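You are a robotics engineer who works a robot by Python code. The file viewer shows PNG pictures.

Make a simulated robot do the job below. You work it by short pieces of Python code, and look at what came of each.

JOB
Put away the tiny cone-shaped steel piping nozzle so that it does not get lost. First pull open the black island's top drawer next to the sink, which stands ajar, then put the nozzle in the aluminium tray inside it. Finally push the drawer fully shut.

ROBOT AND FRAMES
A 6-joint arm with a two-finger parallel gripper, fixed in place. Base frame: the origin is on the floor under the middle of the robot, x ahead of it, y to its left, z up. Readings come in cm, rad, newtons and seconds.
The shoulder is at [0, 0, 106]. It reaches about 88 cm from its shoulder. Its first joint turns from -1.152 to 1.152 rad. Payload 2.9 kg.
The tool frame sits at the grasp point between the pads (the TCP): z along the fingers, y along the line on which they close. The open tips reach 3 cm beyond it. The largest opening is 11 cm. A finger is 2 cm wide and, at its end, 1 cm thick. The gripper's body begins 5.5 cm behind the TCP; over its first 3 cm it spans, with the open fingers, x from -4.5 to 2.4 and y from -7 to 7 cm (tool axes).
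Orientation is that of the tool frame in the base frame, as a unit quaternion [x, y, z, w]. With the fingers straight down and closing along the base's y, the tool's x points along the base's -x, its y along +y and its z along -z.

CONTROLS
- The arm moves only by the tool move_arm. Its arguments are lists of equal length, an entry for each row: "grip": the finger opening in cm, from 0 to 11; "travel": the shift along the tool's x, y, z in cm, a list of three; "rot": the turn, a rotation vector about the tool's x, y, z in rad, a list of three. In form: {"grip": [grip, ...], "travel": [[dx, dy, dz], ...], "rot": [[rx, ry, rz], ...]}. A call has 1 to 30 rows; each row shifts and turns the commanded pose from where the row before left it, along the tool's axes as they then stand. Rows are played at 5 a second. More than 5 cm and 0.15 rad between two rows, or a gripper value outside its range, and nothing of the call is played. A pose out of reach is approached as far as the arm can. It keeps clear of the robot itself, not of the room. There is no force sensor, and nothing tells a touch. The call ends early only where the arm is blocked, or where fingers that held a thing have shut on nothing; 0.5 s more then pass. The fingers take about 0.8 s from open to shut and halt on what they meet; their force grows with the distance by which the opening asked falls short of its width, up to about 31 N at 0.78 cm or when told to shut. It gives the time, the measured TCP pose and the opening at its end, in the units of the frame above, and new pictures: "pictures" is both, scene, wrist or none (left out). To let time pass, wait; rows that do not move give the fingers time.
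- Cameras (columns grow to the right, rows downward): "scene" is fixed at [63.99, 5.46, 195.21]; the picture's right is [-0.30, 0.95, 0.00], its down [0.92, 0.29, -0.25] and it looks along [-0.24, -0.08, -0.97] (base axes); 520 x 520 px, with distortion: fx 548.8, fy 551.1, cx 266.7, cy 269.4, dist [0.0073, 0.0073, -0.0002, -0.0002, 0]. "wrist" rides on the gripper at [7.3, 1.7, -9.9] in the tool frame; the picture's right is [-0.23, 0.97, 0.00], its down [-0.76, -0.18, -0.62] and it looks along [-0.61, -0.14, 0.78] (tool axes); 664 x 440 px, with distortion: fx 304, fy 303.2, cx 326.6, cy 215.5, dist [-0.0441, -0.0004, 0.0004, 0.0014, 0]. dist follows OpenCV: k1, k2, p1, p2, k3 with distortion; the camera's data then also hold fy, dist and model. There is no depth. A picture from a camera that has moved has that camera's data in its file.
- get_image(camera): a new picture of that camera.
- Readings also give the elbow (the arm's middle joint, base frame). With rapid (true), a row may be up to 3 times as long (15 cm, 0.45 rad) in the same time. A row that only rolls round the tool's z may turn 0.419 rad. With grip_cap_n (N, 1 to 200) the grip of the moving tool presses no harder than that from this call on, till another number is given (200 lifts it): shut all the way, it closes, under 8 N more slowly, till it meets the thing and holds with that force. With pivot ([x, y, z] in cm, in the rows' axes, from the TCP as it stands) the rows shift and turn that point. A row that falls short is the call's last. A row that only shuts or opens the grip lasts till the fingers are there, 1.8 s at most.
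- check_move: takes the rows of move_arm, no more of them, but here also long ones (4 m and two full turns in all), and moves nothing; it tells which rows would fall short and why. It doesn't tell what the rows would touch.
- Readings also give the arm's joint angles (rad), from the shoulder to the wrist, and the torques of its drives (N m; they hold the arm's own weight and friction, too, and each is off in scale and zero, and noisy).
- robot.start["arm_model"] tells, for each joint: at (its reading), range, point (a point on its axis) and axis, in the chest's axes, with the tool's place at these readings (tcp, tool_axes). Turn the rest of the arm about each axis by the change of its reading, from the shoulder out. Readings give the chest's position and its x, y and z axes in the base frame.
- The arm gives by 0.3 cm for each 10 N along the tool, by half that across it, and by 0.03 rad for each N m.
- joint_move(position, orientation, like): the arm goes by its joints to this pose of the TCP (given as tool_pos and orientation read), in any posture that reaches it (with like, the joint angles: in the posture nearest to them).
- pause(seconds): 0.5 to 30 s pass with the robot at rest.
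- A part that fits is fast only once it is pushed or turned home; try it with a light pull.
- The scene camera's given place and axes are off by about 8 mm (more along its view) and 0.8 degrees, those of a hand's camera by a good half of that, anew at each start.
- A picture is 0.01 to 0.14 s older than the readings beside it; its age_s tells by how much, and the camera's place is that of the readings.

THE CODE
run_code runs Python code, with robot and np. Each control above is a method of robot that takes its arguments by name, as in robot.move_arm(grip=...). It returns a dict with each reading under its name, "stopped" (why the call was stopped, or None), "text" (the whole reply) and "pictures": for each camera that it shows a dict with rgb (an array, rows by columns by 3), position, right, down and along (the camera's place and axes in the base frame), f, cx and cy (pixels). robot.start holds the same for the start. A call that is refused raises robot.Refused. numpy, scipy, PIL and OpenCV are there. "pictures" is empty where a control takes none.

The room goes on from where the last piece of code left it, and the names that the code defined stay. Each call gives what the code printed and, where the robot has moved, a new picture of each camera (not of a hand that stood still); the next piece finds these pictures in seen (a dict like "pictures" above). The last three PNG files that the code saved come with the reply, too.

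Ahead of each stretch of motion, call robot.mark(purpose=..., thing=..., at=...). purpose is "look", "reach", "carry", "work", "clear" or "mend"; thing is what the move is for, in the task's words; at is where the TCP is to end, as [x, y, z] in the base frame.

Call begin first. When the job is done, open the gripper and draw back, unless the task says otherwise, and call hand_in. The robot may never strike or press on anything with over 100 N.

Request:
begin()

```text
The code runs in /workdir/runs/start0.
time: 0.0
tool_pos: [41.9, 4.54, 124.01]
orientation: [0.0, 1.0, 0.0, 0.0]
gripper_width: 10.99
joint angles: [-0.108, 0.222, 0.0, 1.346, 0.007, 1.573, 0.101]
joint torques: [0.1, -9.31, 0.27, -5.45, 0.03, 0.01, 0.0]
elbow: [10.88, 1.02, 141.15]
chest position: [-0.04, 0.09, 106.0]
chest axes: [[1.0, 0.0004, 0.0], [-0.0004, 1.0, 0.0], [0.0, 0.0, 1.0]]
at 0 s; pictures: scene, wrist
```

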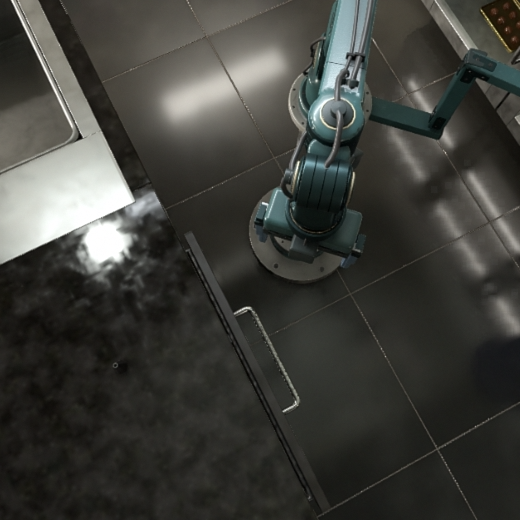

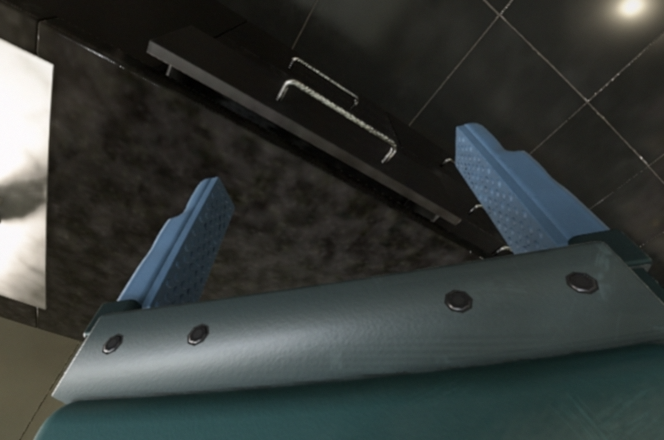

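```python
import cv2, json
from PIL import Image
S=robot.start
for k,v in S.items():
    if k not in('pictures',): print(k, v)
for c,p in S['pictures'].items():
    print(c,{k:v for k,v in p.items() if k!='rgb'})
sc=S['pictures']['scene']['rgb']; wr=S['pictures']['wrist']['rgb']
def gam(a,g=0.6): return (255*(a/255.)**g).astype(np.uint8)
Image.fromarray(gam(sc)).resize((1300,1300),Image.LANCZOS).save('a.png')
Image.fromarray(gam(wr)).resize((1328,880),Image.LANCZOS).save('b.png')
Image.fromarray(gam(sc[340:390,90:140])).resize((800,800),Image.BICUBIC).save('c.png')
```

```text
stopped None
text time: 0.0
tool_pos: [41.9, 4.54, 124.01]
orientation: [0.0, 1.0, 0.0, 0.0]
gripper_width: 10.99
joint angles: [-0.108, 0.222, 0.0, 1.346, 0.007, 1.573, 0.101]
joint torques: [0.1, -9.31, 0.27, -5.45, 0.03, 0.01, 0.0]
elbow: [10.88, 1.02, 141.15]
chest position: [-0.04, 0.09, 106.0]
chest axes: [[1.0, 0.0004, 0.0], [-0.0004, 1.0, 0.0], [0.0, 0.0, 1.0]]
time 0.0
tool_pos [41.9, 4.54, 124.01]
orientation [0.0, 1.0, 0.0, 0.0]
gripper_width 10.99
joint angles [-0.108, 0.222, 0.0, 1.346, 0.007, 1.573, 0.101]
joint torques [0.1, -9.31, 0.27, -5.45, 0.03, 0.01, 0.0]
elbow [10.88, 1.02, 141.15]
chest position [-0.04, 0.09, 106.0]
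chest axes [[1.0, 0.0004, 0.0], [-0.0004, 1.0, 0.0], [0.0, 0.0, 1.0]]
arm_model {'at': [-0.10856, 0.22235, 0.0, 1.346, 0.00663, 1.57324, 0.10158], 'range': [[-1.11701, 1.11701], [-1.46608, 2.05949], [0.0, 0.0], [0.03491, 2.56563], [-1.46608, 1.46608], [-2.00713, 2.00713], [-3.00197, 3.00197]], 'point': [[0.0, 0.0, -11.9], [0.0, 0.0, 0.0], [2.42, 0.26, 10.74], [10.87, 1.19, 35.17], [35.94, 3.92, 38.14], [41.97, 4.54, 38.16], [41.97, 4.54, 31.56]], 'axis': [[0.0, 0.0, -1.0], [-0.1084, 0.9941, 0.0], [0.0, 0.0, 0.0], [-0.1084, 0.9941, 0.0], [0.0024, 0.0003, -1.0], [-0.1019, 0.9948, 0.0], [-0.0001, 0.0, -1.0]], 'slides': [False, False, False, False, False, False, False], 'tcp': [41.96, 4.54, 18.06], 'tool_axes': [[-1.0, -0.0004, 0.0001], [-0.0004, 1.0, 0.0], [-0.0001, 0.0, -1.0]]}
scene {'position': array([ 63.99,   5.46, 195.21]), 'right': array([-0.301 ,  0.9536,  0.    ]), 'down': array([ 0.9229,  0.2913, -0.2517]), 'along': array([-0.24  , -0.0757, -0.9678]), 'f': 548.8, 'cx': 266.7, 'cy': 269.4, 'fy': 551.1, 'dist': array([ 0.0073,  0.0073, -0.0002, -0.0002,  0.    ]), 'model': 'radial', 'age_s': 0.035}
wrist {'position': array([ 34.67,   6.29, 133.92]), 'right': array([ 2.262e-01,  9.741e-01, -2.000e-04]), 'down': array([ 0.7619, -0.1768,  0.6231]), 'along': array([ 0.6069, -0.1411, -0.7822]), 'f': 304.0, 'cx': 326.6, 'cy': 215.5, 'fy': 303.2, 'dist': array([-0.0441, -0.0004,  0.0004,  0.0014,  0.    ]), 'model': 'radial', 'age_s': 0.041}
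at 0 s; pictures: a.png, b.png, c.png
```

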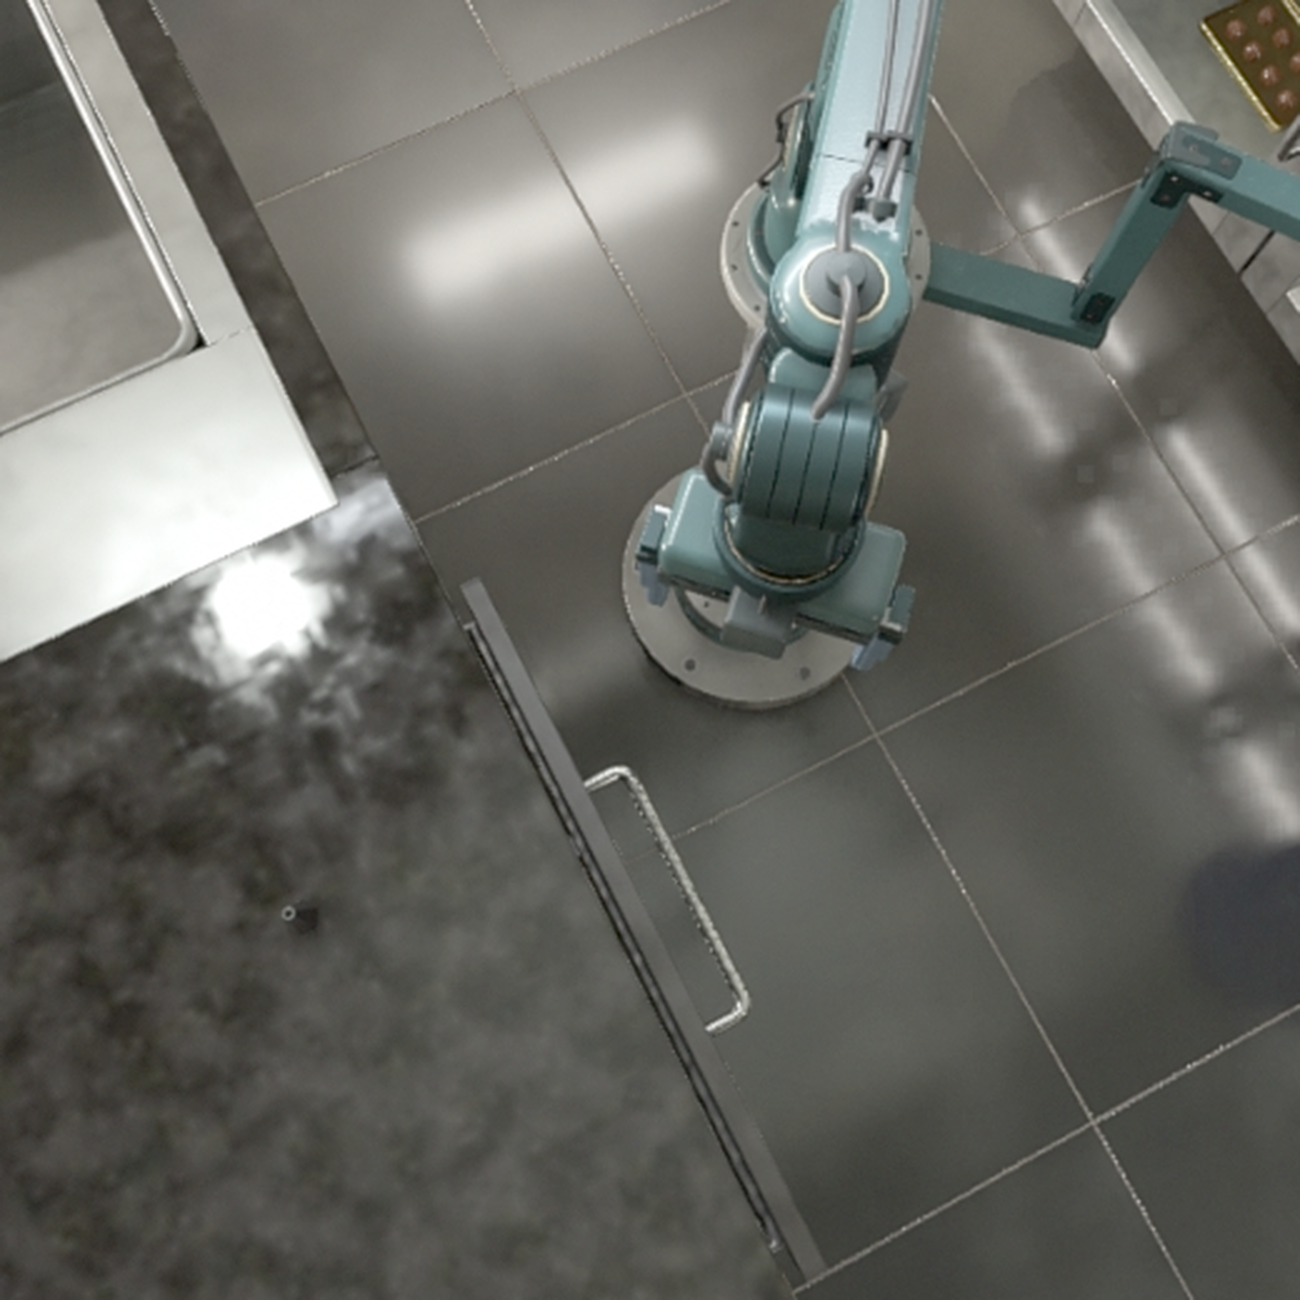

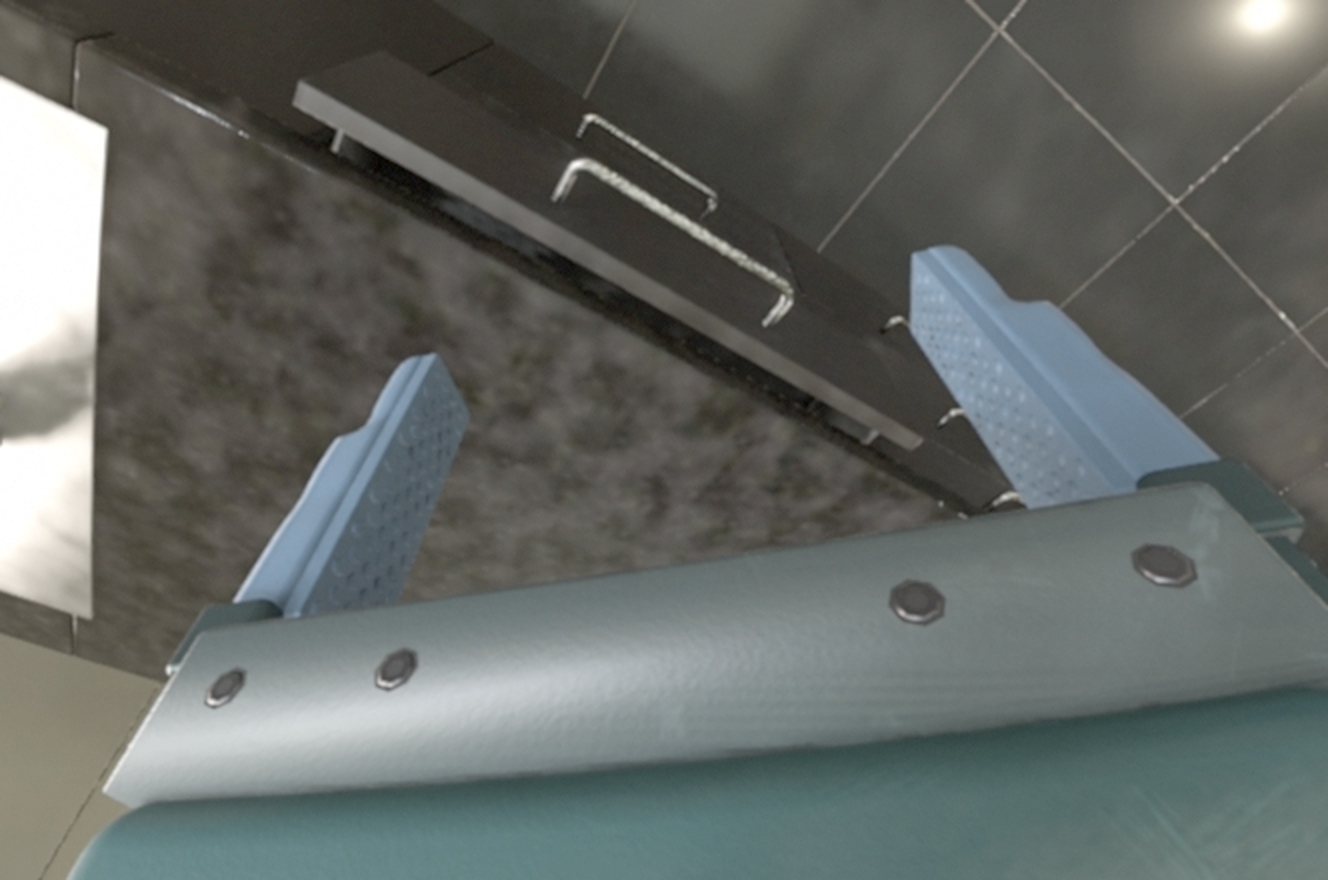

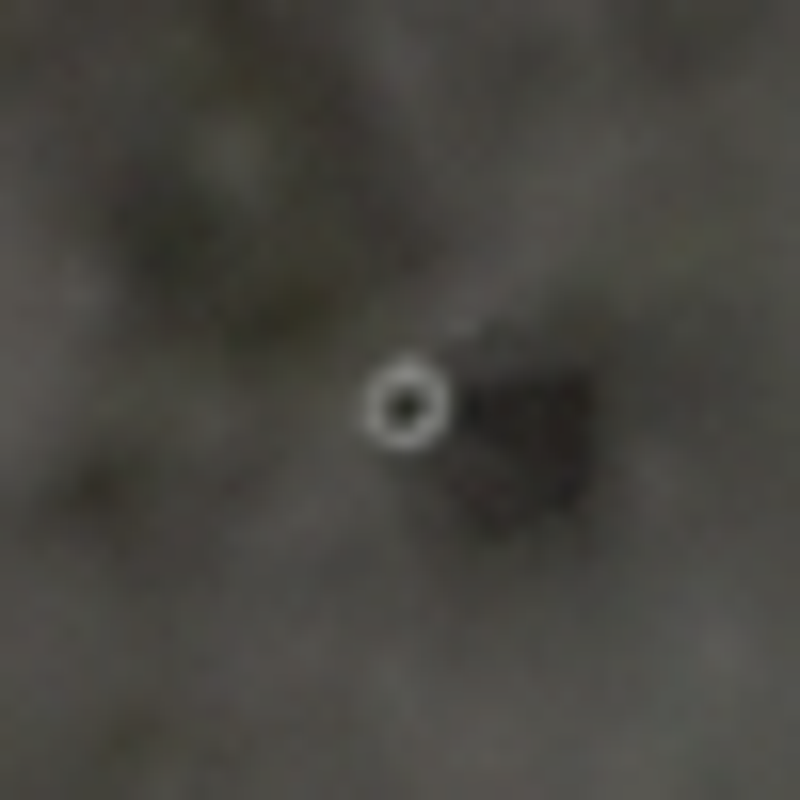

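```python
from scipy.spatial.transform import Rotation as R
def KD(p): return np.array([[p['f'],0,p['cx']],[0,p['fy'],p['cy']],[0,0,1.]]), np.array(p['dist'],float)
def Rc(p):
    M=np.array([p['right'],p['down'],p['along']],float).T
    U,_,Vt=np.linalg.svd(M); return U@Vt
def ray(p,uv):
    K,D=KD(p); n=cv2.undistortPoints(np.array([[uv]],float),K,D)[0,0]
    d=Rc(p)@np.array([n[0],n[1],1.]); return np.array(p['position'],float), d/np.linalg.norm(d)
def onz(p,uv,z):
    o,d=ray(p,uv); return o+d*(z-o[2])/d[2]
def proj(p,X):
    K,D=KD(p); X=np.atleast_2d(np.array(X,float)); c=(X-p['position'])@Rc(p)
    return cv2.projectPoints(c,np.zeros(3),np.zeros(3),K,D)[0][:,0]
def tri(*pu):
    A=np.zeros((3,3));b=np.zeros(3);rs=[ray(p,u) for p,u in pu]
    for o,d in rs:
        M=np.eye(3)-np.outer(d,d);A+=M;b+=M@o
    X=np.linalg.solve(A,b)
    return X,[round(float(np.linalg.norm(np.cross(X-o,d))),2) for o,d in rs]
def crop(p,x0,y0,x1,y1,s,name,g=0.6,step=10,marks=None):
    a=gam(p['rgb'][y0:y1,x0:x1],g)
    im=cv2.resize(a,None,fx=s,fy=s,interpolation=cv2.INTER_CUBIC)
    for x in range((x0//step+1)*step,x1,step):
        X=int((x-x0+.5)*s); cv2.line(im,(X,0),(X,8),(255,255,0),1); cv2.putText(im,str(x),(X-12,20),0,0.38,(255,255,0),1)
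    for y in range((y0//step+1)*step,y1,step):
        Y=int((y-y0+.5)*s); cv2.line(im,(0,Y),(8,Y),(255,255,0),1); cv2.putText(im,str(y),(10,Y+4),0,0.38,(255,255,0),1)
    if marks is not None:
        for u,v in marks: cv2.circle(im,(int((u-x0+.5)*s),int((v-y0+.5)*s)),3,(255,0,0),1)
    Image.fromarray(im).save(name)
np.set_printoptions(precision=2,suppress=True)
s0=S['pictures']['scene']; w0=S['pictures']['wrist']
f=lambda u,s:((u[0]+.5)/s-.5,(u[1]+.5)/s-.5)
pairs={'h corner1':((625,771),(581,163)),'h corner2':((746,1007),(791,291)),'h root1':((586,786),(558,197)),'h root2':((708,1029),(769,323)),
'front top outer 1':((479,577),(300,81)),'front top inner1':((461,586),(294,105)),'front outer2':((826,1268),(922,439)),'front inner2':((806,1280),(912,449)),
'sink corner':((338,503),(108,129)),'seam':((378,458),(78,40)),'tile':((876,735),(1001,30)),'tile2':((1093,1121),(1176,203))}
for k,(a,b) in pairs.items(): print(k,*tri((s0,f(a,2.5)),(w0,f(b,2))))
crop(s0,170,215,340,430,6,'a.png')
crop(w0,130,10,480,240,4,'b.png')
```

```text
h corner1 [45.59 -3.08 84.56] [1.0, 1.0]
h corner2 [60.16 11.69 85.  ] [0.98, 0.98]
h root1 [47.73 -5.75 84.16] [1.04, 1.04]
h root2 [62.68  9.39 85.27] [1.02, 1.02]
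front top outer 1 [ 34.64 -19.76  87.02] [0.9, 0.9]
front top inner1 [ 35.9  -20.85  87.33] [0.89, 0.89]
front outer2 [75.78 21.97 89.66] [0.87, 0.87]
front inner2 [76.96 20.97 89.55] [1.01, 1.01]
sink corner [ 33.5  -31.78  91.36] [0.9, 0.9]
seam [ 28.45 -30.56  90.4 ] [0.76, 0.76]
tile [ 40.68  14.77 110.18] [2.9, 2.9]
tile2 [58.77 39.55 88.14] [2.59, 2.59]
at 0 s; pictures: a.png, b.png
```

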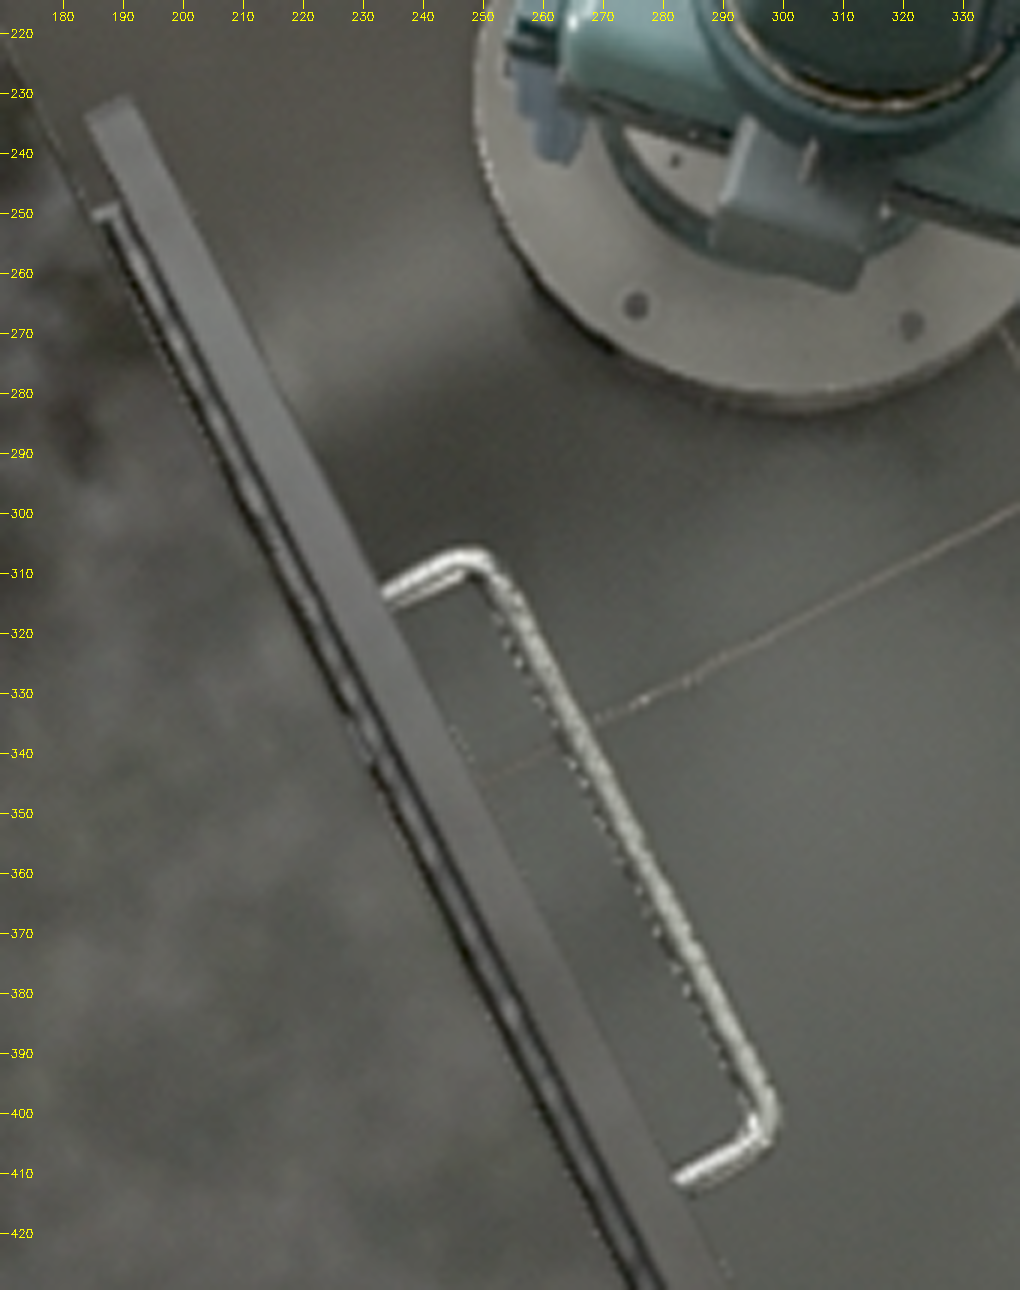

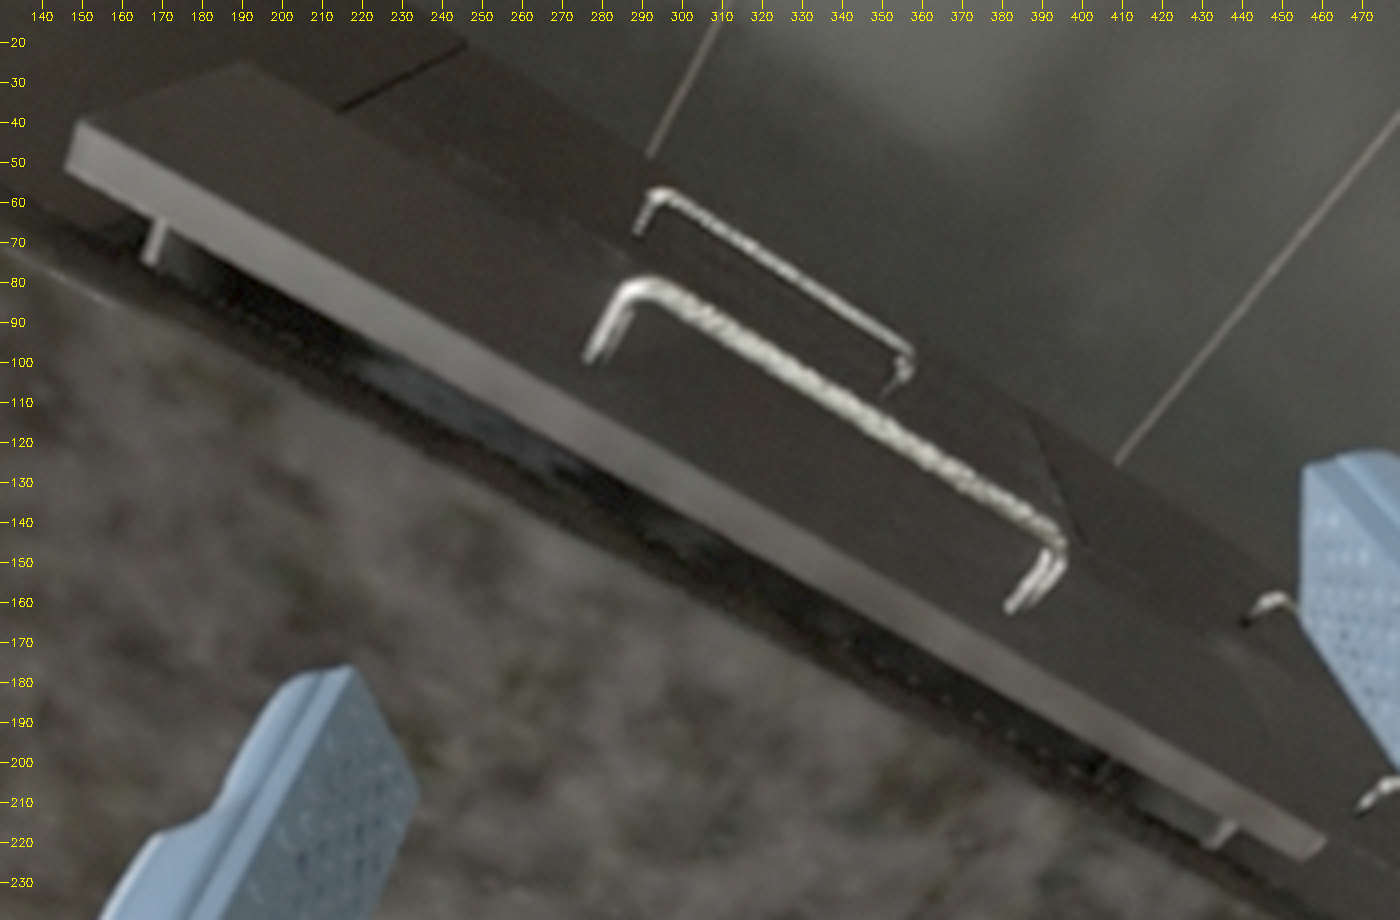

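```python
tcp=np.array(S['tool_pos'])
tips=[tcp+np.array([dx,dy,-3]) for dx in(-1,1) for dy in(-6.5,-5.5,5.5,6.5)]
circ=[[18*np.cos(a),18*np.sin(a),2] for a in np.linspace(0,6.28,30)]
m=list(proj(s0,tips))+list(proj(s0,circ))+list(proj(s0,[[35.9,4.0,z] for z in(144,147,150)]))+list(proj(s0,[[0,0,0],[0,0,90]]))
crop(s0,235,60,385,295,5,'a.png',marks=m)
crop(w0,150,100,560,300,3,'b.png',marks=list(proj(w0,tips))+list(proj(w0,[onz(s0,(114.9,364.8),z) for z in(90,92,94,96)])),step=20)
print([onz(s0,(114.9,364.8),z) for z in(90,92,94,96)])
for a in[(876,735),(1093,1121),(516,90),(686,395)]: print(onz(s0,f(a,2.5),0))
for a in[(1001,30),(1176,203),(1298,328)]: print(onz(w0,f(a,2),0))
```

```text
[array([ 64.28, -24.59,  90.  ]), array([ 64.28, -24.02,  92.  ]), array([ 64.27, -23.45,  94.  ]), array([ 64.26, -22.88,  96.  ])]
[15.12 21.82  0.  ]
[57.59 63.86  0.  ]
[-71.42 -63.46   0.  ]
[-27.79 -20.49   0.  ]
[58.72 67.82  0.  ]
[101.11 110.44   0.  ]
[142.68 152.98   0.  ]
at 0 s; pictures: a.png, b.png
```

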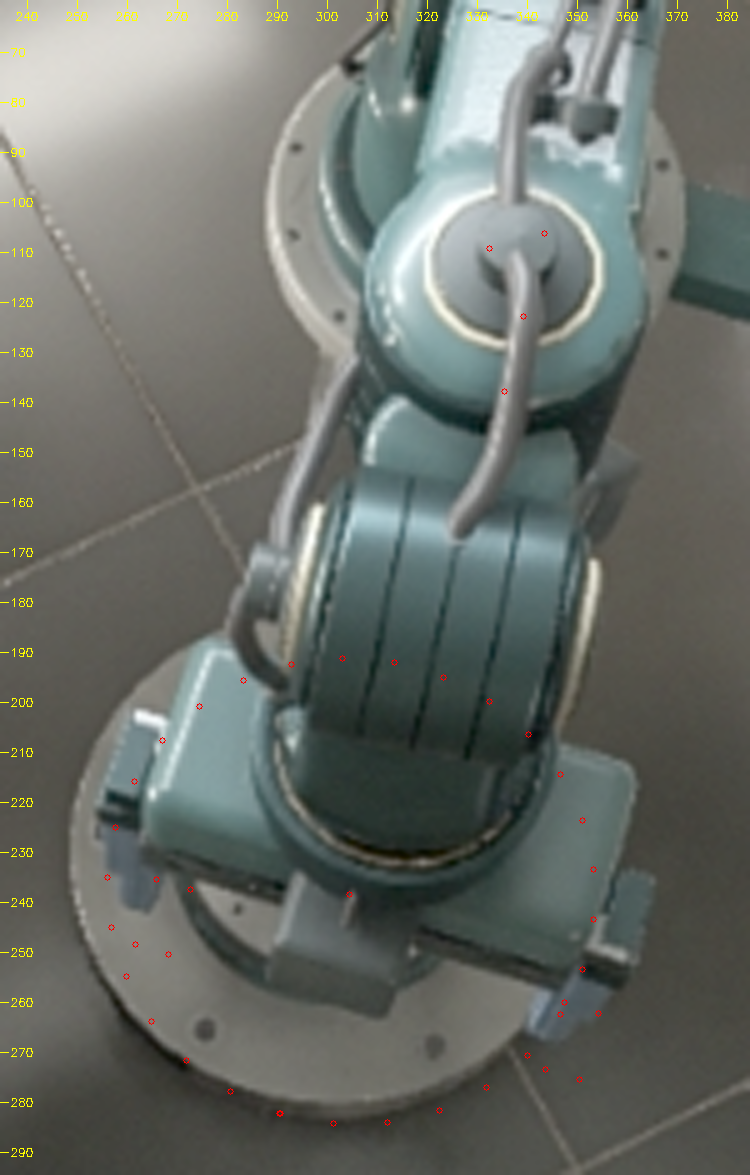

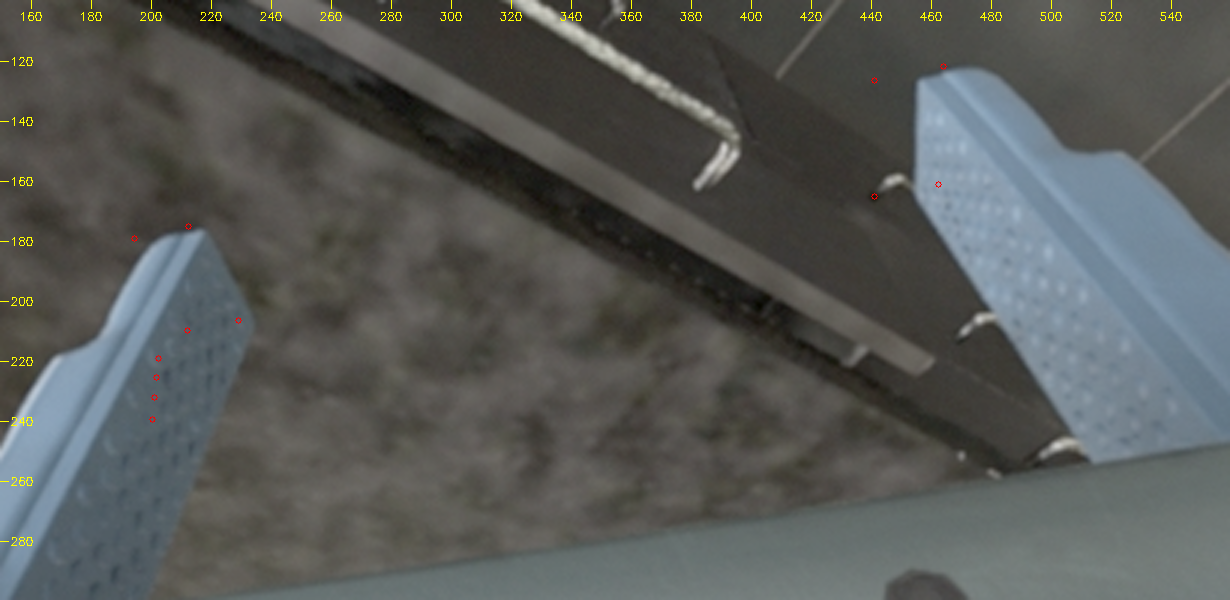

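```python
from scipy.optimize import least_squares
def pose_of(r): return np.array(r['tool_pos'],float), R.from_quat(r['orientation']).as_matrix()
def corr(p,d):
    q=dict(p); M=Rc(p); q['position']=np.array(p['position'])+M@d[:3]; M2=M@R.from_rotvec(d[3:]).as_matrix()
    q['right'],q['down'],q['along']=M2.T; return q
P0=dict(th=0.79,fz=88,fn=-38.4,ft=1.8,fu1=10,fu2=69,hz=84,hn=-34.5,hu1=30,hu2=50.5,tu=86,tn=4,ts=60,su=1,sn=-46,sz=91,cz=91,cn=-41.3,seam=-2,lz=55,ln=-38)
def W(P,u,n,z):
    c,s=np.cos(P['th']),np.sin(P['th']); return np.array([u*c-n*s,u*s+n*c,z])
pts={'hc1':lambda P:W(P,P['hu1']+.3,P['hn']-.3,P['hz']),'hc2':lambda P:W(P,P['hu2']-.3,P['hn']-.3,P['hz']),
'hr1':lambda P:W(P,P['hu1'],P['fn'],P['hz']),'hr2':lambda P:W(P,P['hu2'],P['fn'],P['hz']),
'lc1':lambda P:W(P,P['hu1']+.3,P['ln']-.3,P['lz']),'lc2':lambda P:W(P,P['hu2']-.3,P['ln']-.3,P['lz']),
'fo1':lambda P:W(P,P['fu1'],P['fn'],P['fz']),'fi1':lambda P:W(P,P['fu1'],P['fn']-P['ft'],P['fz']),
'fo2':lambda P:W(P,P['fu2'],P['fn'],P['fz']),'fi2':lambda P:W(P,P['fu2'],P['fn']-P['ft'],P['fz']),
'sink':lambda P:W(P,P['su'],P['sn'],P['sz']),'seam':lambda P:W(P,P['seam'],P['cn'],P['cz'])}
def tile(i,j): return lambda P:W(P,P['tu']+i*P['ts'],P['tn']+j*P['ts'],0)
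fix=lambda X:(lambda P:np.array(X,float))
obs=[]  # (cam type, picture, point fn, uv, sigma)
for k,uv,sg in[('hc1',(249.5,308),1.2),('hc2',(297.5,402.5),1.2),('hr1',(233.5,314.3),1),('hr2',(282.3,411.5),1),('fo1',(191.2,230.3),.6),('fi1',(183.5,234),.6),('fo2',f((826,1268),2.5),1.5),('fi2',f((806,1280),2.5),1.5),('sink',f((338,503),2.5),.7),('seam',f((378,458),2.5),1)]:
    obs.append(('s',s0,pts[k],uv,sg))
for ij,a in[((-1,0),(876,735)),((0,0),(1093,1121)),((-3,0),(516,90)),((-2,0),(686,395)),((-1,1),(1223,555)),((-2,1),(1020,236))]: obs.append(('s',s0,tile(*ij),f(a,2.5),.7))
obs.append(('s',s0,fix([0,0,2]),(299.5,232),1.5))
for k,uv,sg in[('hc1',(289.5,81.5),1.5),('hc2',(394.5,146.5),1.5),('hr1',(278.5,99.5),1.2),('hr2',(383.5,162),1.2),('fo1',(149.3,39.8),.6),('fi1',(146,52),.6),('fo2',(461,219.3),.7),('fi2',(455.8,224.8),.7),('sink',f((108,129),2),.7),('seam',f((78,40),2),1.5),('lc1',(294,57.5),1),('lc2',(357.5,98.5),1)]:
    obs.append(('w',w0,pts[k],uv,sg))
for ij,a in[((0,0),(1001,30)),((1,0),(1176,203)),((2,0),(1298,328))]: obs.append(('w',w0,tile(*ij),f(a,2),.8))
for d,uv in[((-1,-5.5,-3),(217.5,176)),((1,-5.5,-3),(234.5,208)),((-1,5.5,-3),(455.5,126.3)),((1,5.5,-3),(454.5,164))]: obs.append(('w',w0,fix(tcp+d),uv,2.5))
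lines=[] # (cam type, picture, fnA, fnB, uv, sigma)
def BA(verbose=True):
    global P,ds,dw
    ks=list(P0)
    def res(x):
        P=dict(zip(ks,x[12:])); r=list(x[:3]/[.7,.7,1.2])+list(x[3:6]/.012)+list(x[6:9]/[.4,.4,.7])+list(x[9:12]/.007)+list((x[12:]-[P0[k] for k in ks])/30)
        cache={}
        def C(t,p):
            if id(p) not in cache: cache[id(p)]=corr(p,x[:6] if t=='s' else x[6:12])
            return cache[id(p)]
        for t,p,fn,uv,sg in obs: r+=list((proj(C(t,p),fn(P))[0]-uv)/sg)
        for t,p,fa,fb,uv,sg in lines:
            o,d=ray(C(t,p),uv); nn=np.cross(fa(P)-o,fb(P)-o); r.append(p['f']*d@nn/np.linalg.norm(nn)/sg)
        return np.array(r)
    sol=least_squares(res,np.r_[np.zeros(12),[P0[k] for k in ks]],loss='soft_l1',x_scale='jac')
    sd=np.sqrt(np.diag(np.linalg.inv(sol.jac.T@sol.jac)))
    ds,dw=sol.x[:6],sol.x[6:12]; P=dict(zip(ks,sol.x[12:]))
    print('ds',ds[:3],np.degrees(ds[3:]),'dw',dw[:3],np.degrees(dw[3:]))
    print({k:f'{v:.3f}+-{s:.2f}' for (k,v),s in zip(P.items(),sd[12:])})
    if verbose: print(sol.fun[12+len(ks):].round(1))
BA()
```

```text
ds [-0.25  0.04  0.05] [-0.63  0.63 -0.41] dw [-0.41 -0.11  0.45] [-0.05 -0.12  0.04]
{'th': '0.787+-0.01', 'fz': '88.054+-0.53', 'fn': '-38.234+-0.29', 'ft': '1.736+-0.09', 'fu1': '11.592+-0.26', 'fu2': '70.541+-0.61', 'hz': '83.207+-0.63', 'hn': '-34.367+-0.30', 'hu1': '30.194+-0.26', 'hu2': '52.001+-0.41', 'tu': '88.828+-0.51', 'tn': '5.587+-0.47', 'ts': '59.963+-0.27', 'su': '2.672+-0.38', 'sn': '-45.750+-0.39', 'sz': '92.304+-0.62', 'cz': '91.825+-0.78', 'cn': '-41.300+-0.37', 'seam': '0.257+-0.49', 'lz': '40.651+-1.61', 'ln': '-40.002+-0.52'}
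[-0.3 -0.1 -0.1 -0.3 -0.5  0.2 -0.1  0.7  0.  -0.3  0.  -0.3  0.4 -0.2
  0.1 -0.2  0.1  1.  -0.  -0.1  0.2 -0.2 -0.   0.2  0.1  0.4 -0.1 -0.5
  0.3  0.2 -0.4  0.   0.1 -0.8 -0.  -0.1 -0.1 -0.2 -0.7  0.1 -0.1 -0.
 -0.2  0.2  0.4  0.1  1.5 -0.4 -0.6 -0.  -0.3 -0.2  0.   0.   1.3  0.7
  0.  -0.2 -0.2 -0.5  0.1 -0.3 -0.3  1.5  0.1 -0.1  0.1 -0.  -0.2 -0.3
 -0.2  0.6]
at 0 s; pictures: none, as the robot has not moved
```

```python
from scipy.spatial.transform import Slerp
from scipy.interpolate import PchipInterpolator
Z=np.array([0,0,1.])
def axes(): return W(P,1,0,0),W(P,0,1,0)
U,N=axes()
def isl(X): X=np.array(X); return np.array([X@U,X@N,X[2]])
def Rh(t):
    z=-np.cos(t)*Z-np.sin(t)*N; x=-U; return np.array([x,np.cross(z,x),z]).T
cmd=dict(p=np.array(S['tool_pos'],float),R=R.from_quat(S['orientation']).as_matrix(),g=11.)
def plan(wps,step=3.5,astep=0.13,start=None,blend=3.0,nmin=3):
    st=start or cmd
    ps=[st['p']]+[np.array(w[0],float) for w in wps]; Rs=R.from_matrix([st['R']]+[w[1] for w in wps]); gs=[st['g']]+[w[2] for w in wps]
    L=[0]
    for i in range(len(wps)): L.append(L[-1]+max(np.linalg.norm(ps[i+1]-ps[i])/step,(Rs[i].inv()*Rs[i+1]).magnitude()/astep,1e-3))
    L=np.array(L); n=max(nmin,int(np.ceil(L[-1]+2)))
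    v=np.minimum(1,np.minimum(np.arange(1,n+1),np.arange(n,0,-1))/3.); s=np.cumsum(v)/v.sum()*L[-1]; s[-1]=L[-1]
    sl=Slerp(L,Rs); ps=np.array(ps); out=[]
    for si in s:
        h=min(blend/step,si,L[-1]-si); ss=np.clip(np.linspace(si-h,si+h,11),0,L[-1])
        out.append((np.array([np.interp(ss,L,ps[:,k]).mean() for k in range(3)]),sl(ss).mean().as_matrix(),float(np.interp(si,L,gs))))
    return out
def rows(pl,start=None):
    st=start or cmd; p,M=st['p'],st['R']; d=dict(grip=[],travel=[],rot=[])
    for q,M2,g in pl:
        d['grip'].append(round(g,3)); d['travel'].append((M.T@(q-p)).tolist()); d['rot'].append(R.from_matrix(M.T@M2).as_rotvec().tolist()); p,M=q,M2
    return d
def show(r):
    p,M=pose_of(r); print('t',r['time'],'stopped',r['stopped'],'tcp',p,'isl',isl(p),'err(isl)',isl(p-cmd['p']),'aerr',np.degrees(R.from_matrix(cmd['R'].T@M).as_rotvec()),'grip',r['gripper_width'],'\n q',r['joint angles'],'tq',r['joint torques'])
def run(pl,**kw):
    global last
    r=robot.move_arm(**rows(pl),**kw); cmd.update(p=pl[-1][0],R=pl[-1][1],g=pl[-1][2]); last=r; show(r)
    if r['stopped']: print(r['text'])
    return r
Rg=Rh(np.radians(20)); bar=W(P,41.1,P['hn'],P['hz']); G=bar-1.3*Rg[:,2]
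noz=onz(corr(s0,ds),(114.9,364.8),95); print(noz,isl(noz))
def Rp(t):
    z=-np.cos(t)*Z-np.sin(t)*N; y=U; return np.array([np.cross(y,z),y,z]).T
seq=[(G-10*Rg[:,2],Rg,3.2),(G,Rg,3.2),(G+15*N,Rg,0),(G+28*N,Rg,0),(G+28*N+15*Z,Rg,3),(noz+10*Z,Rh(0),3),(noz,Rh(0),3),(noz,Rp(0),3),(W(P,41,-28,100),Rp(0),3),(W(P,41,-28,80),Rp(0),3),(W(P,41,-5,95),Rp(.6),3),(W(P,41,-8,84),Rp(.6),3),(W(P,41,-39,84),Rp(.6),3),(W(P,41,-39,84),Rh(.8),3),(W(P,41,-8,84),Rh(.8),3)]
print(robot.check_move(**rows(seq))['text'])
```

```text
[ 65.15 -21.73  95.  ] [ 30.63 -61.48  95.  ]
would fall short: row 6, 7, 8 (row 6: the arm is stretched; short by 5.3 cm and 0.035 rad; another posture of the arm reaches the last pose)
at 0 s; pictures: scene, wrist
```

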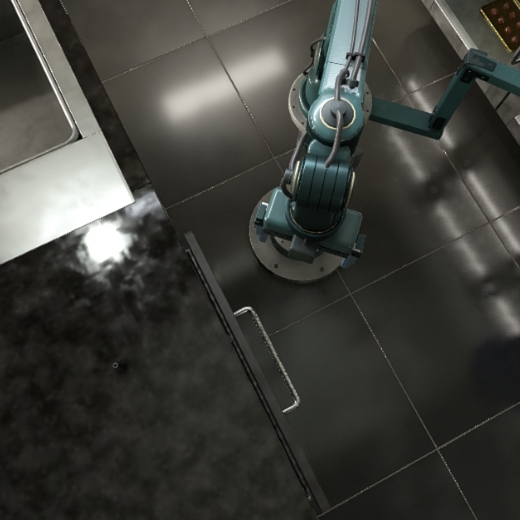

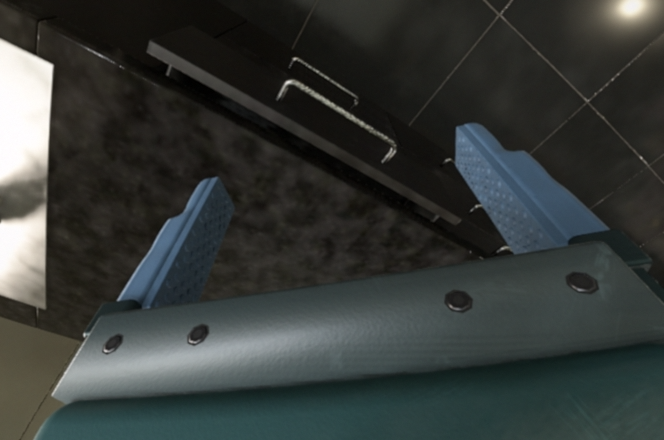

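```python
robot.mark(purpose='reach',thing='top drawer handle',at=G.tolist())
pl=plan([(G-20*Rg[:,2],R.from_matrix([cmd['R'],Rg]).mean([.15,.85]).as_matrix(),4.5),(G-9*Rg[:,2],Rg,3.2)])
print(len(pl),robot.check_move(**rows(pl))['text'])
r1=run(pl,pictures='both')
w1=r1['pictures']['wrist']; s1=r1['pictures']['scene']
crop(w1,0,0,664,440,2,'a.png',step=40,marks=proj(corr(w1,dw),[fn(P) for fn in pts.values()]+[bar,noz]))
```

```text
12 every row is in reach
t 2.9 stopped None tcp [50.89  7.22 92.79] isl [ 41.05 -30.93  92.79] err(isl) [-0.05 -0.09 -0.1 ] aerr [-0.24 -0.11  0.24] grip 3.3 
 q [-0.3, 0.667, 0.0, 1.754, 0.353, 0.524, -0.689] tq [0.24, -13.46, 0.26, -4.32, 0.46, -0.32, 0.04]
Traceback (most recent call last):
  File "code6", line 7, in <module>
    crop(w1,0,0,664,440,2,'a.png',step=40,marks=proj(corr(w1,dw),[fn(P) for fn in pts.values()]+[bar,noz]))
    ~~~~^^^^^^^^^^^^^^^^^^^^^^^^^^^^^^^^^^^^^^^^^^^^^^^^^^^^^^^^^^^^^^^^^^^^^^^^^^^^^^^^^^^^^^^^^^^^^^^^^^^
  File "code2", line 29, in crop
    for u,v in marks: cv2.circle(im,(int((u-x0+.5)*s),int((v-y0+.5)*s)),3,(255,0,0),1)
                      ~~~~~~~~~~^^^^^^^^^^^^^^^^^^^^^^^^^^^^^^^^^^^^^^^^^^^^^^^^^^^^^^
cv2.error: OpenCV(4.12.0) :-1: error: (-5:Bad argument) in function 'circle'
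> Overload resolution failed:
>  - Can't parse 'center'. Sequence item with index 0 has a wrong type
>  - Can't parse 'center'. Sequence item with index 0 has a wrong type
at 3 s; pictures: scene, wrist
```

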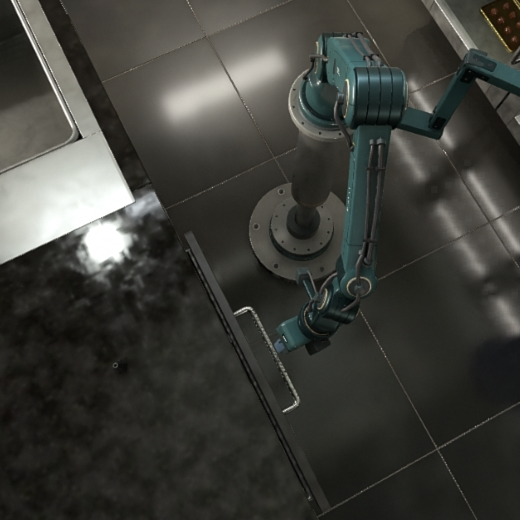

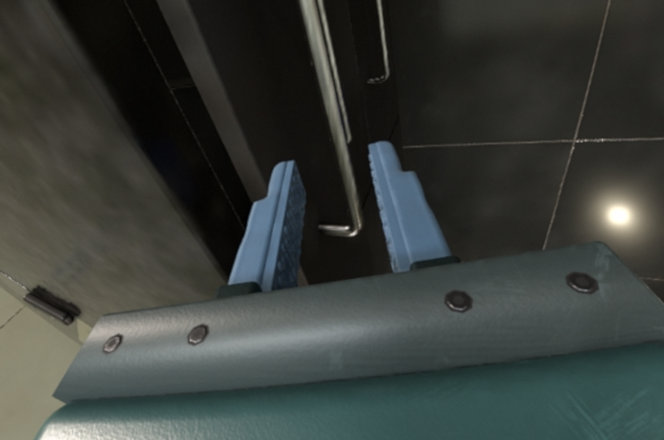

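```python
def vis(p,X):
    X=np.atleast_2d(X); c=(X-p['position'])@Rc(p); ok=(c[:,2]>0)&(np.hypot(c[:,0],c[:,1])<1.7*c[:,2]); return proj(p,X[ok]) if ok.any() else []
def model(dn=0):
    X=[fn(P) for fn in pts.values()]+[noz]
    for u in np.arange(30,53,2): X+= [W(P,u,P['hn']+dn,P['hz']),W(P,u,P['fn']+dn,P['fz']),W(P,u,P['fn']+dn-P['ft'],P['fz']),W(P,u,P['cn'],P['cz'])]
    return np.array(X+[tile(0,0)(P)])
crop(w1,60,0,620,320,2,'a.png',g=.45,step=20,marks=vis(corr(w1,dw),model()))
crop(w1,130,0,430,290,4,'b.png',g=.45,step=10)
```

```text
at 3 s; pictures: a.png, b.png
```

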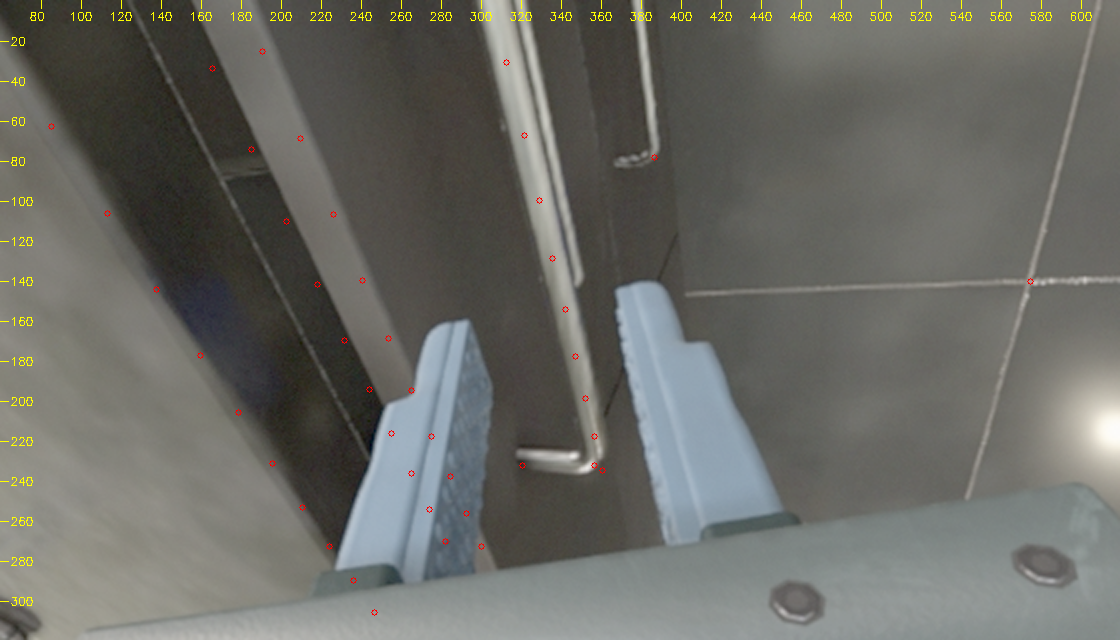

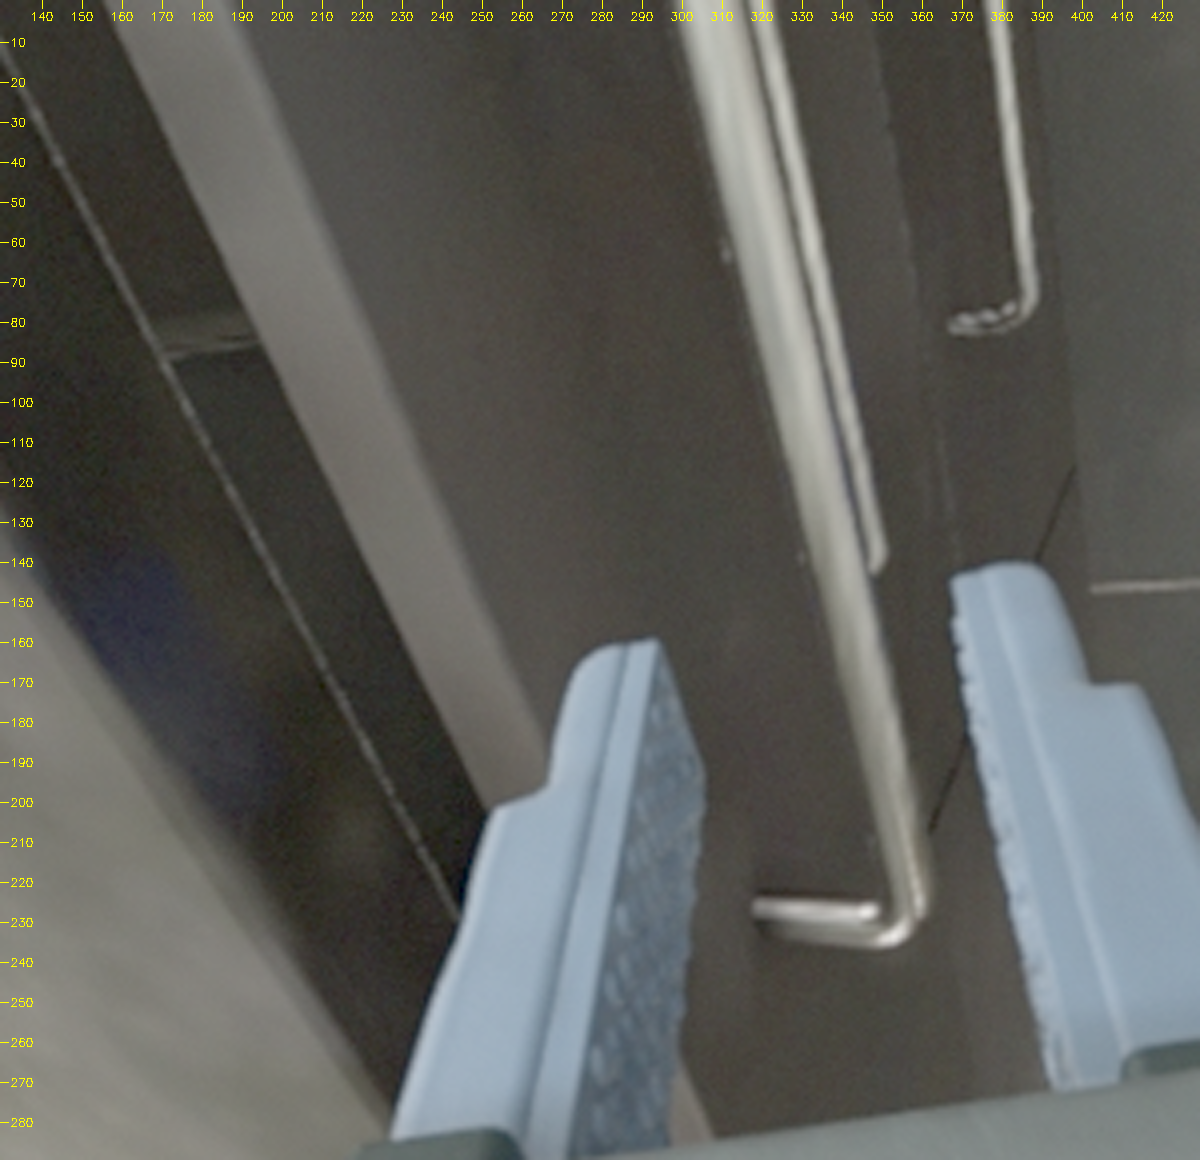

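```python
for k,uv,sg in[('hc2',(355.5,232),1.5),('hr2',(319,228),1.5),('lc2',(386,77.5),1.2)]: obs.append(('w',w1,pts[k],uv,sg))
obs.append(('w',w1,tile(0,0),(574.5,140.3),.8))
p1,M1=pose_of(r1)
for d,uv in[((1,-1.65,3),(293.7,158.8)),((-1,-1.65,3),(305.8,193)),((1,1.65,3),(367,144))]: obs.append(('w',w1,fix(p1+M1@d),uv,2.5))
def uline(fn,fz): return (lambda P:W(P,20,fn(P),fz(P))),(lambda P:W(P,60,fn(P),fz(P)))
Lbar=uline(lambda P:P['hn'],lambda P:P['hz']); Lfo=uline(lambda P:P['fn'],lambda P:P['fz']); Lfi=uline(lambda P:P['fn']-P['ft'],lambda P:P['fz'])
for L_,uvs in[(Lbar,[(307.5,10),(328.5,100),(347,180)]),(Lfo,[(189,10),(226,100),(258,176)]),(Lfi,[(160,10),(203,100),(250,198)])]:
    for uv in uvs: lines.append(('w',w1,*L_,uv,1.5))
BA(); U,N=axes()
noz=onz(corr(s0,ds),(114.9,364.8),95); print(noz,isl(noz))
```

```text
ds [-0.36  0.36 -0.51] [-0.56  0.62 -0.38] dw [-0.39 -0.1   0.47] [-0.11 -0.14  0.08]
{'th': '0.786+-0.00', 'fz': '87.501+-0.22', 'fn': '-38.472+-0.23', 'ft': '1.711+-0.08', 'fu1': '11.460+-0.18', 'fu2': '71.061+-0.35', 'hz': '82.837+-0.32', 'hn': '-34.544+-0.23', 'hu1': '30.273+-0.22', 'hu2': '52.234+-0.30', 'tu': '88.973+-0.33', 'tn': '5.501+-0.38', 'ts': '60.109+-0.21', 'su': '2.468+-0.28', 'sn': '-46.036+-0.30', 'sz': '91.863+-0.44', 'cz': '91.360+-0.64', 'cn': '-41.548+-0.31', 'seam': '0.021+-0.41', 'lz': '39.921+-0.93', 'ln': '-40.237+-0.38'}
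[-0.3 -0.1 -0.1 -0.3 -0.7  0.2 -0.3  0.6 -0.1 -0.2  0.2 -0.4  0.4  0.2
  0.3  0.1  0.1  0.9 -0.  -0.1  0.2 -0.4 -0.1  0.   0.3  0.6 -0.1 -0.5
  0.2  0.1 -0.4  0.1  0.3 -0.8 -0.1  0.  -0.2 -0.1 -0.9  0.5 -0.4  0.2
 -0.2  0.3  0.6 -0.4  1.  -0.6 -0.7 -0.5 -0.3 -0.2  0.1  0.   1.2  0.7
 -0.2 -0.2 -0.2 -0.4  0.2  0.  -0.1  1.9 -0.  -0.3  0.  -0.2 -0.2 -0.6
 -0.2  0.4  0.3 -1.1  0.5  1.5  0.1  0.1 -0.1  0.   0.5  0.2  0.4  0.5
 -0.3 -0.  -0.2 -0.   0.2 -0.6  0.3  1.  -0.3 -0.5 -0.3]
[ 65.49 -21.92  95.  ] [ 30.79 -61.82  95.  ]
at 3 s; pictures: none, as the robot has not moved
```

```python
Rg=Rh(np.radians(20)); bar=W(P,41.2,P['hn'],P['hz']); G=bar-1.2*Rg[:,2]+0.1*N
robot.mark(purpose='reach',thing='top drawer handle',at=G.tolist())
pl=plan([(G,Rg,3.2)],step=2.2); pl.append((G,Rg,0.))
r2=run(pl,pictures='both')
```

```text
t 5.4 stopped None tcp [53.33  5.06 84.12] isl [ 41.28 -34.15  84.12] err(isl) [ 0.08 -0.11  0.16] aerr [-0.19 -0.31 -0.19] grip 1.16 
 q [-0.237, 0.874, 0.0, 1.693, 0.312, 0.367, -0.696] tq [-0.46, -14.24, 0.24, -3.18, 0.27, -0.04, 0.01]
at 5 s; pictures: scene, wrist
```

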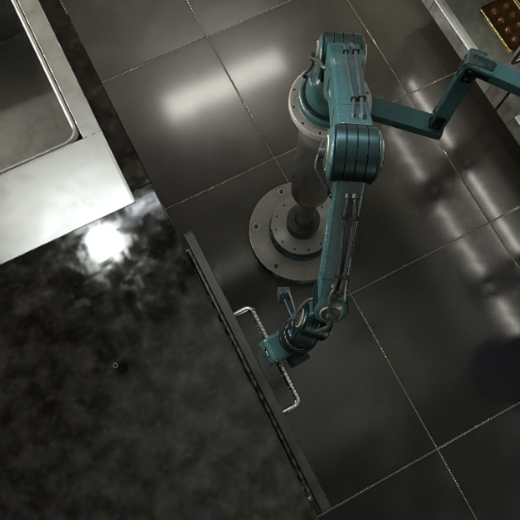

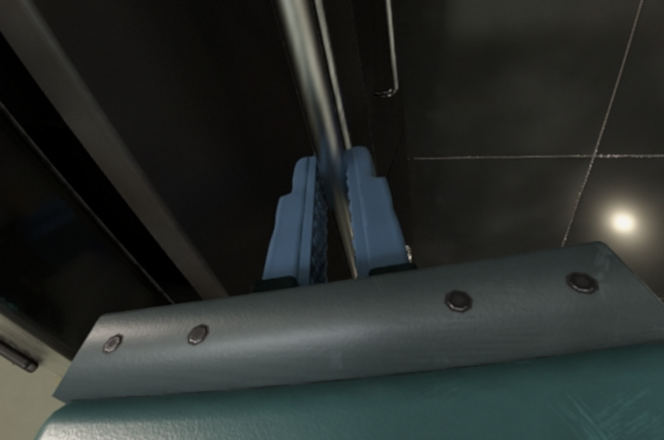

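```python
G2=G+20*N
robot.mark(purpose='work',thing='top drawer',at=G2.tolist())
pl=plan([(G2,Rg,0.)],step=1.8)
print(len(pl),robot.check_move(**rows(pl))['text'])
r3=run(pl,pictures='both')
w3=r3['pictures']['wrist']; s3=r3['pictures']['scene']
crop(s3,150,160,450,520,3,'a.png',step=20,marks=vis(corr(s3,ds),model(20)))
crop(w3,0,0,664,440,2,'b.png',step=40)
```

```text
14 every row is in reach
t 8.6 stopped None tcp [39.01 19.24 83.95] isl [ 41.18 -13.99  83.95] err(isl) [-0.02  0.04 -0.01] aerr [ 0.08 -0.03  0.02] grip 1.16 
 q [-0.667, 0.766, 0.0, 1.993, 0.367, 0.318, -0.246] tq [-0.46, -12.75, 0.22, -2.56, 0.08, 0.09, 0.07]
at 9 s; pictures: scene, wrist, a.png, b.png
```

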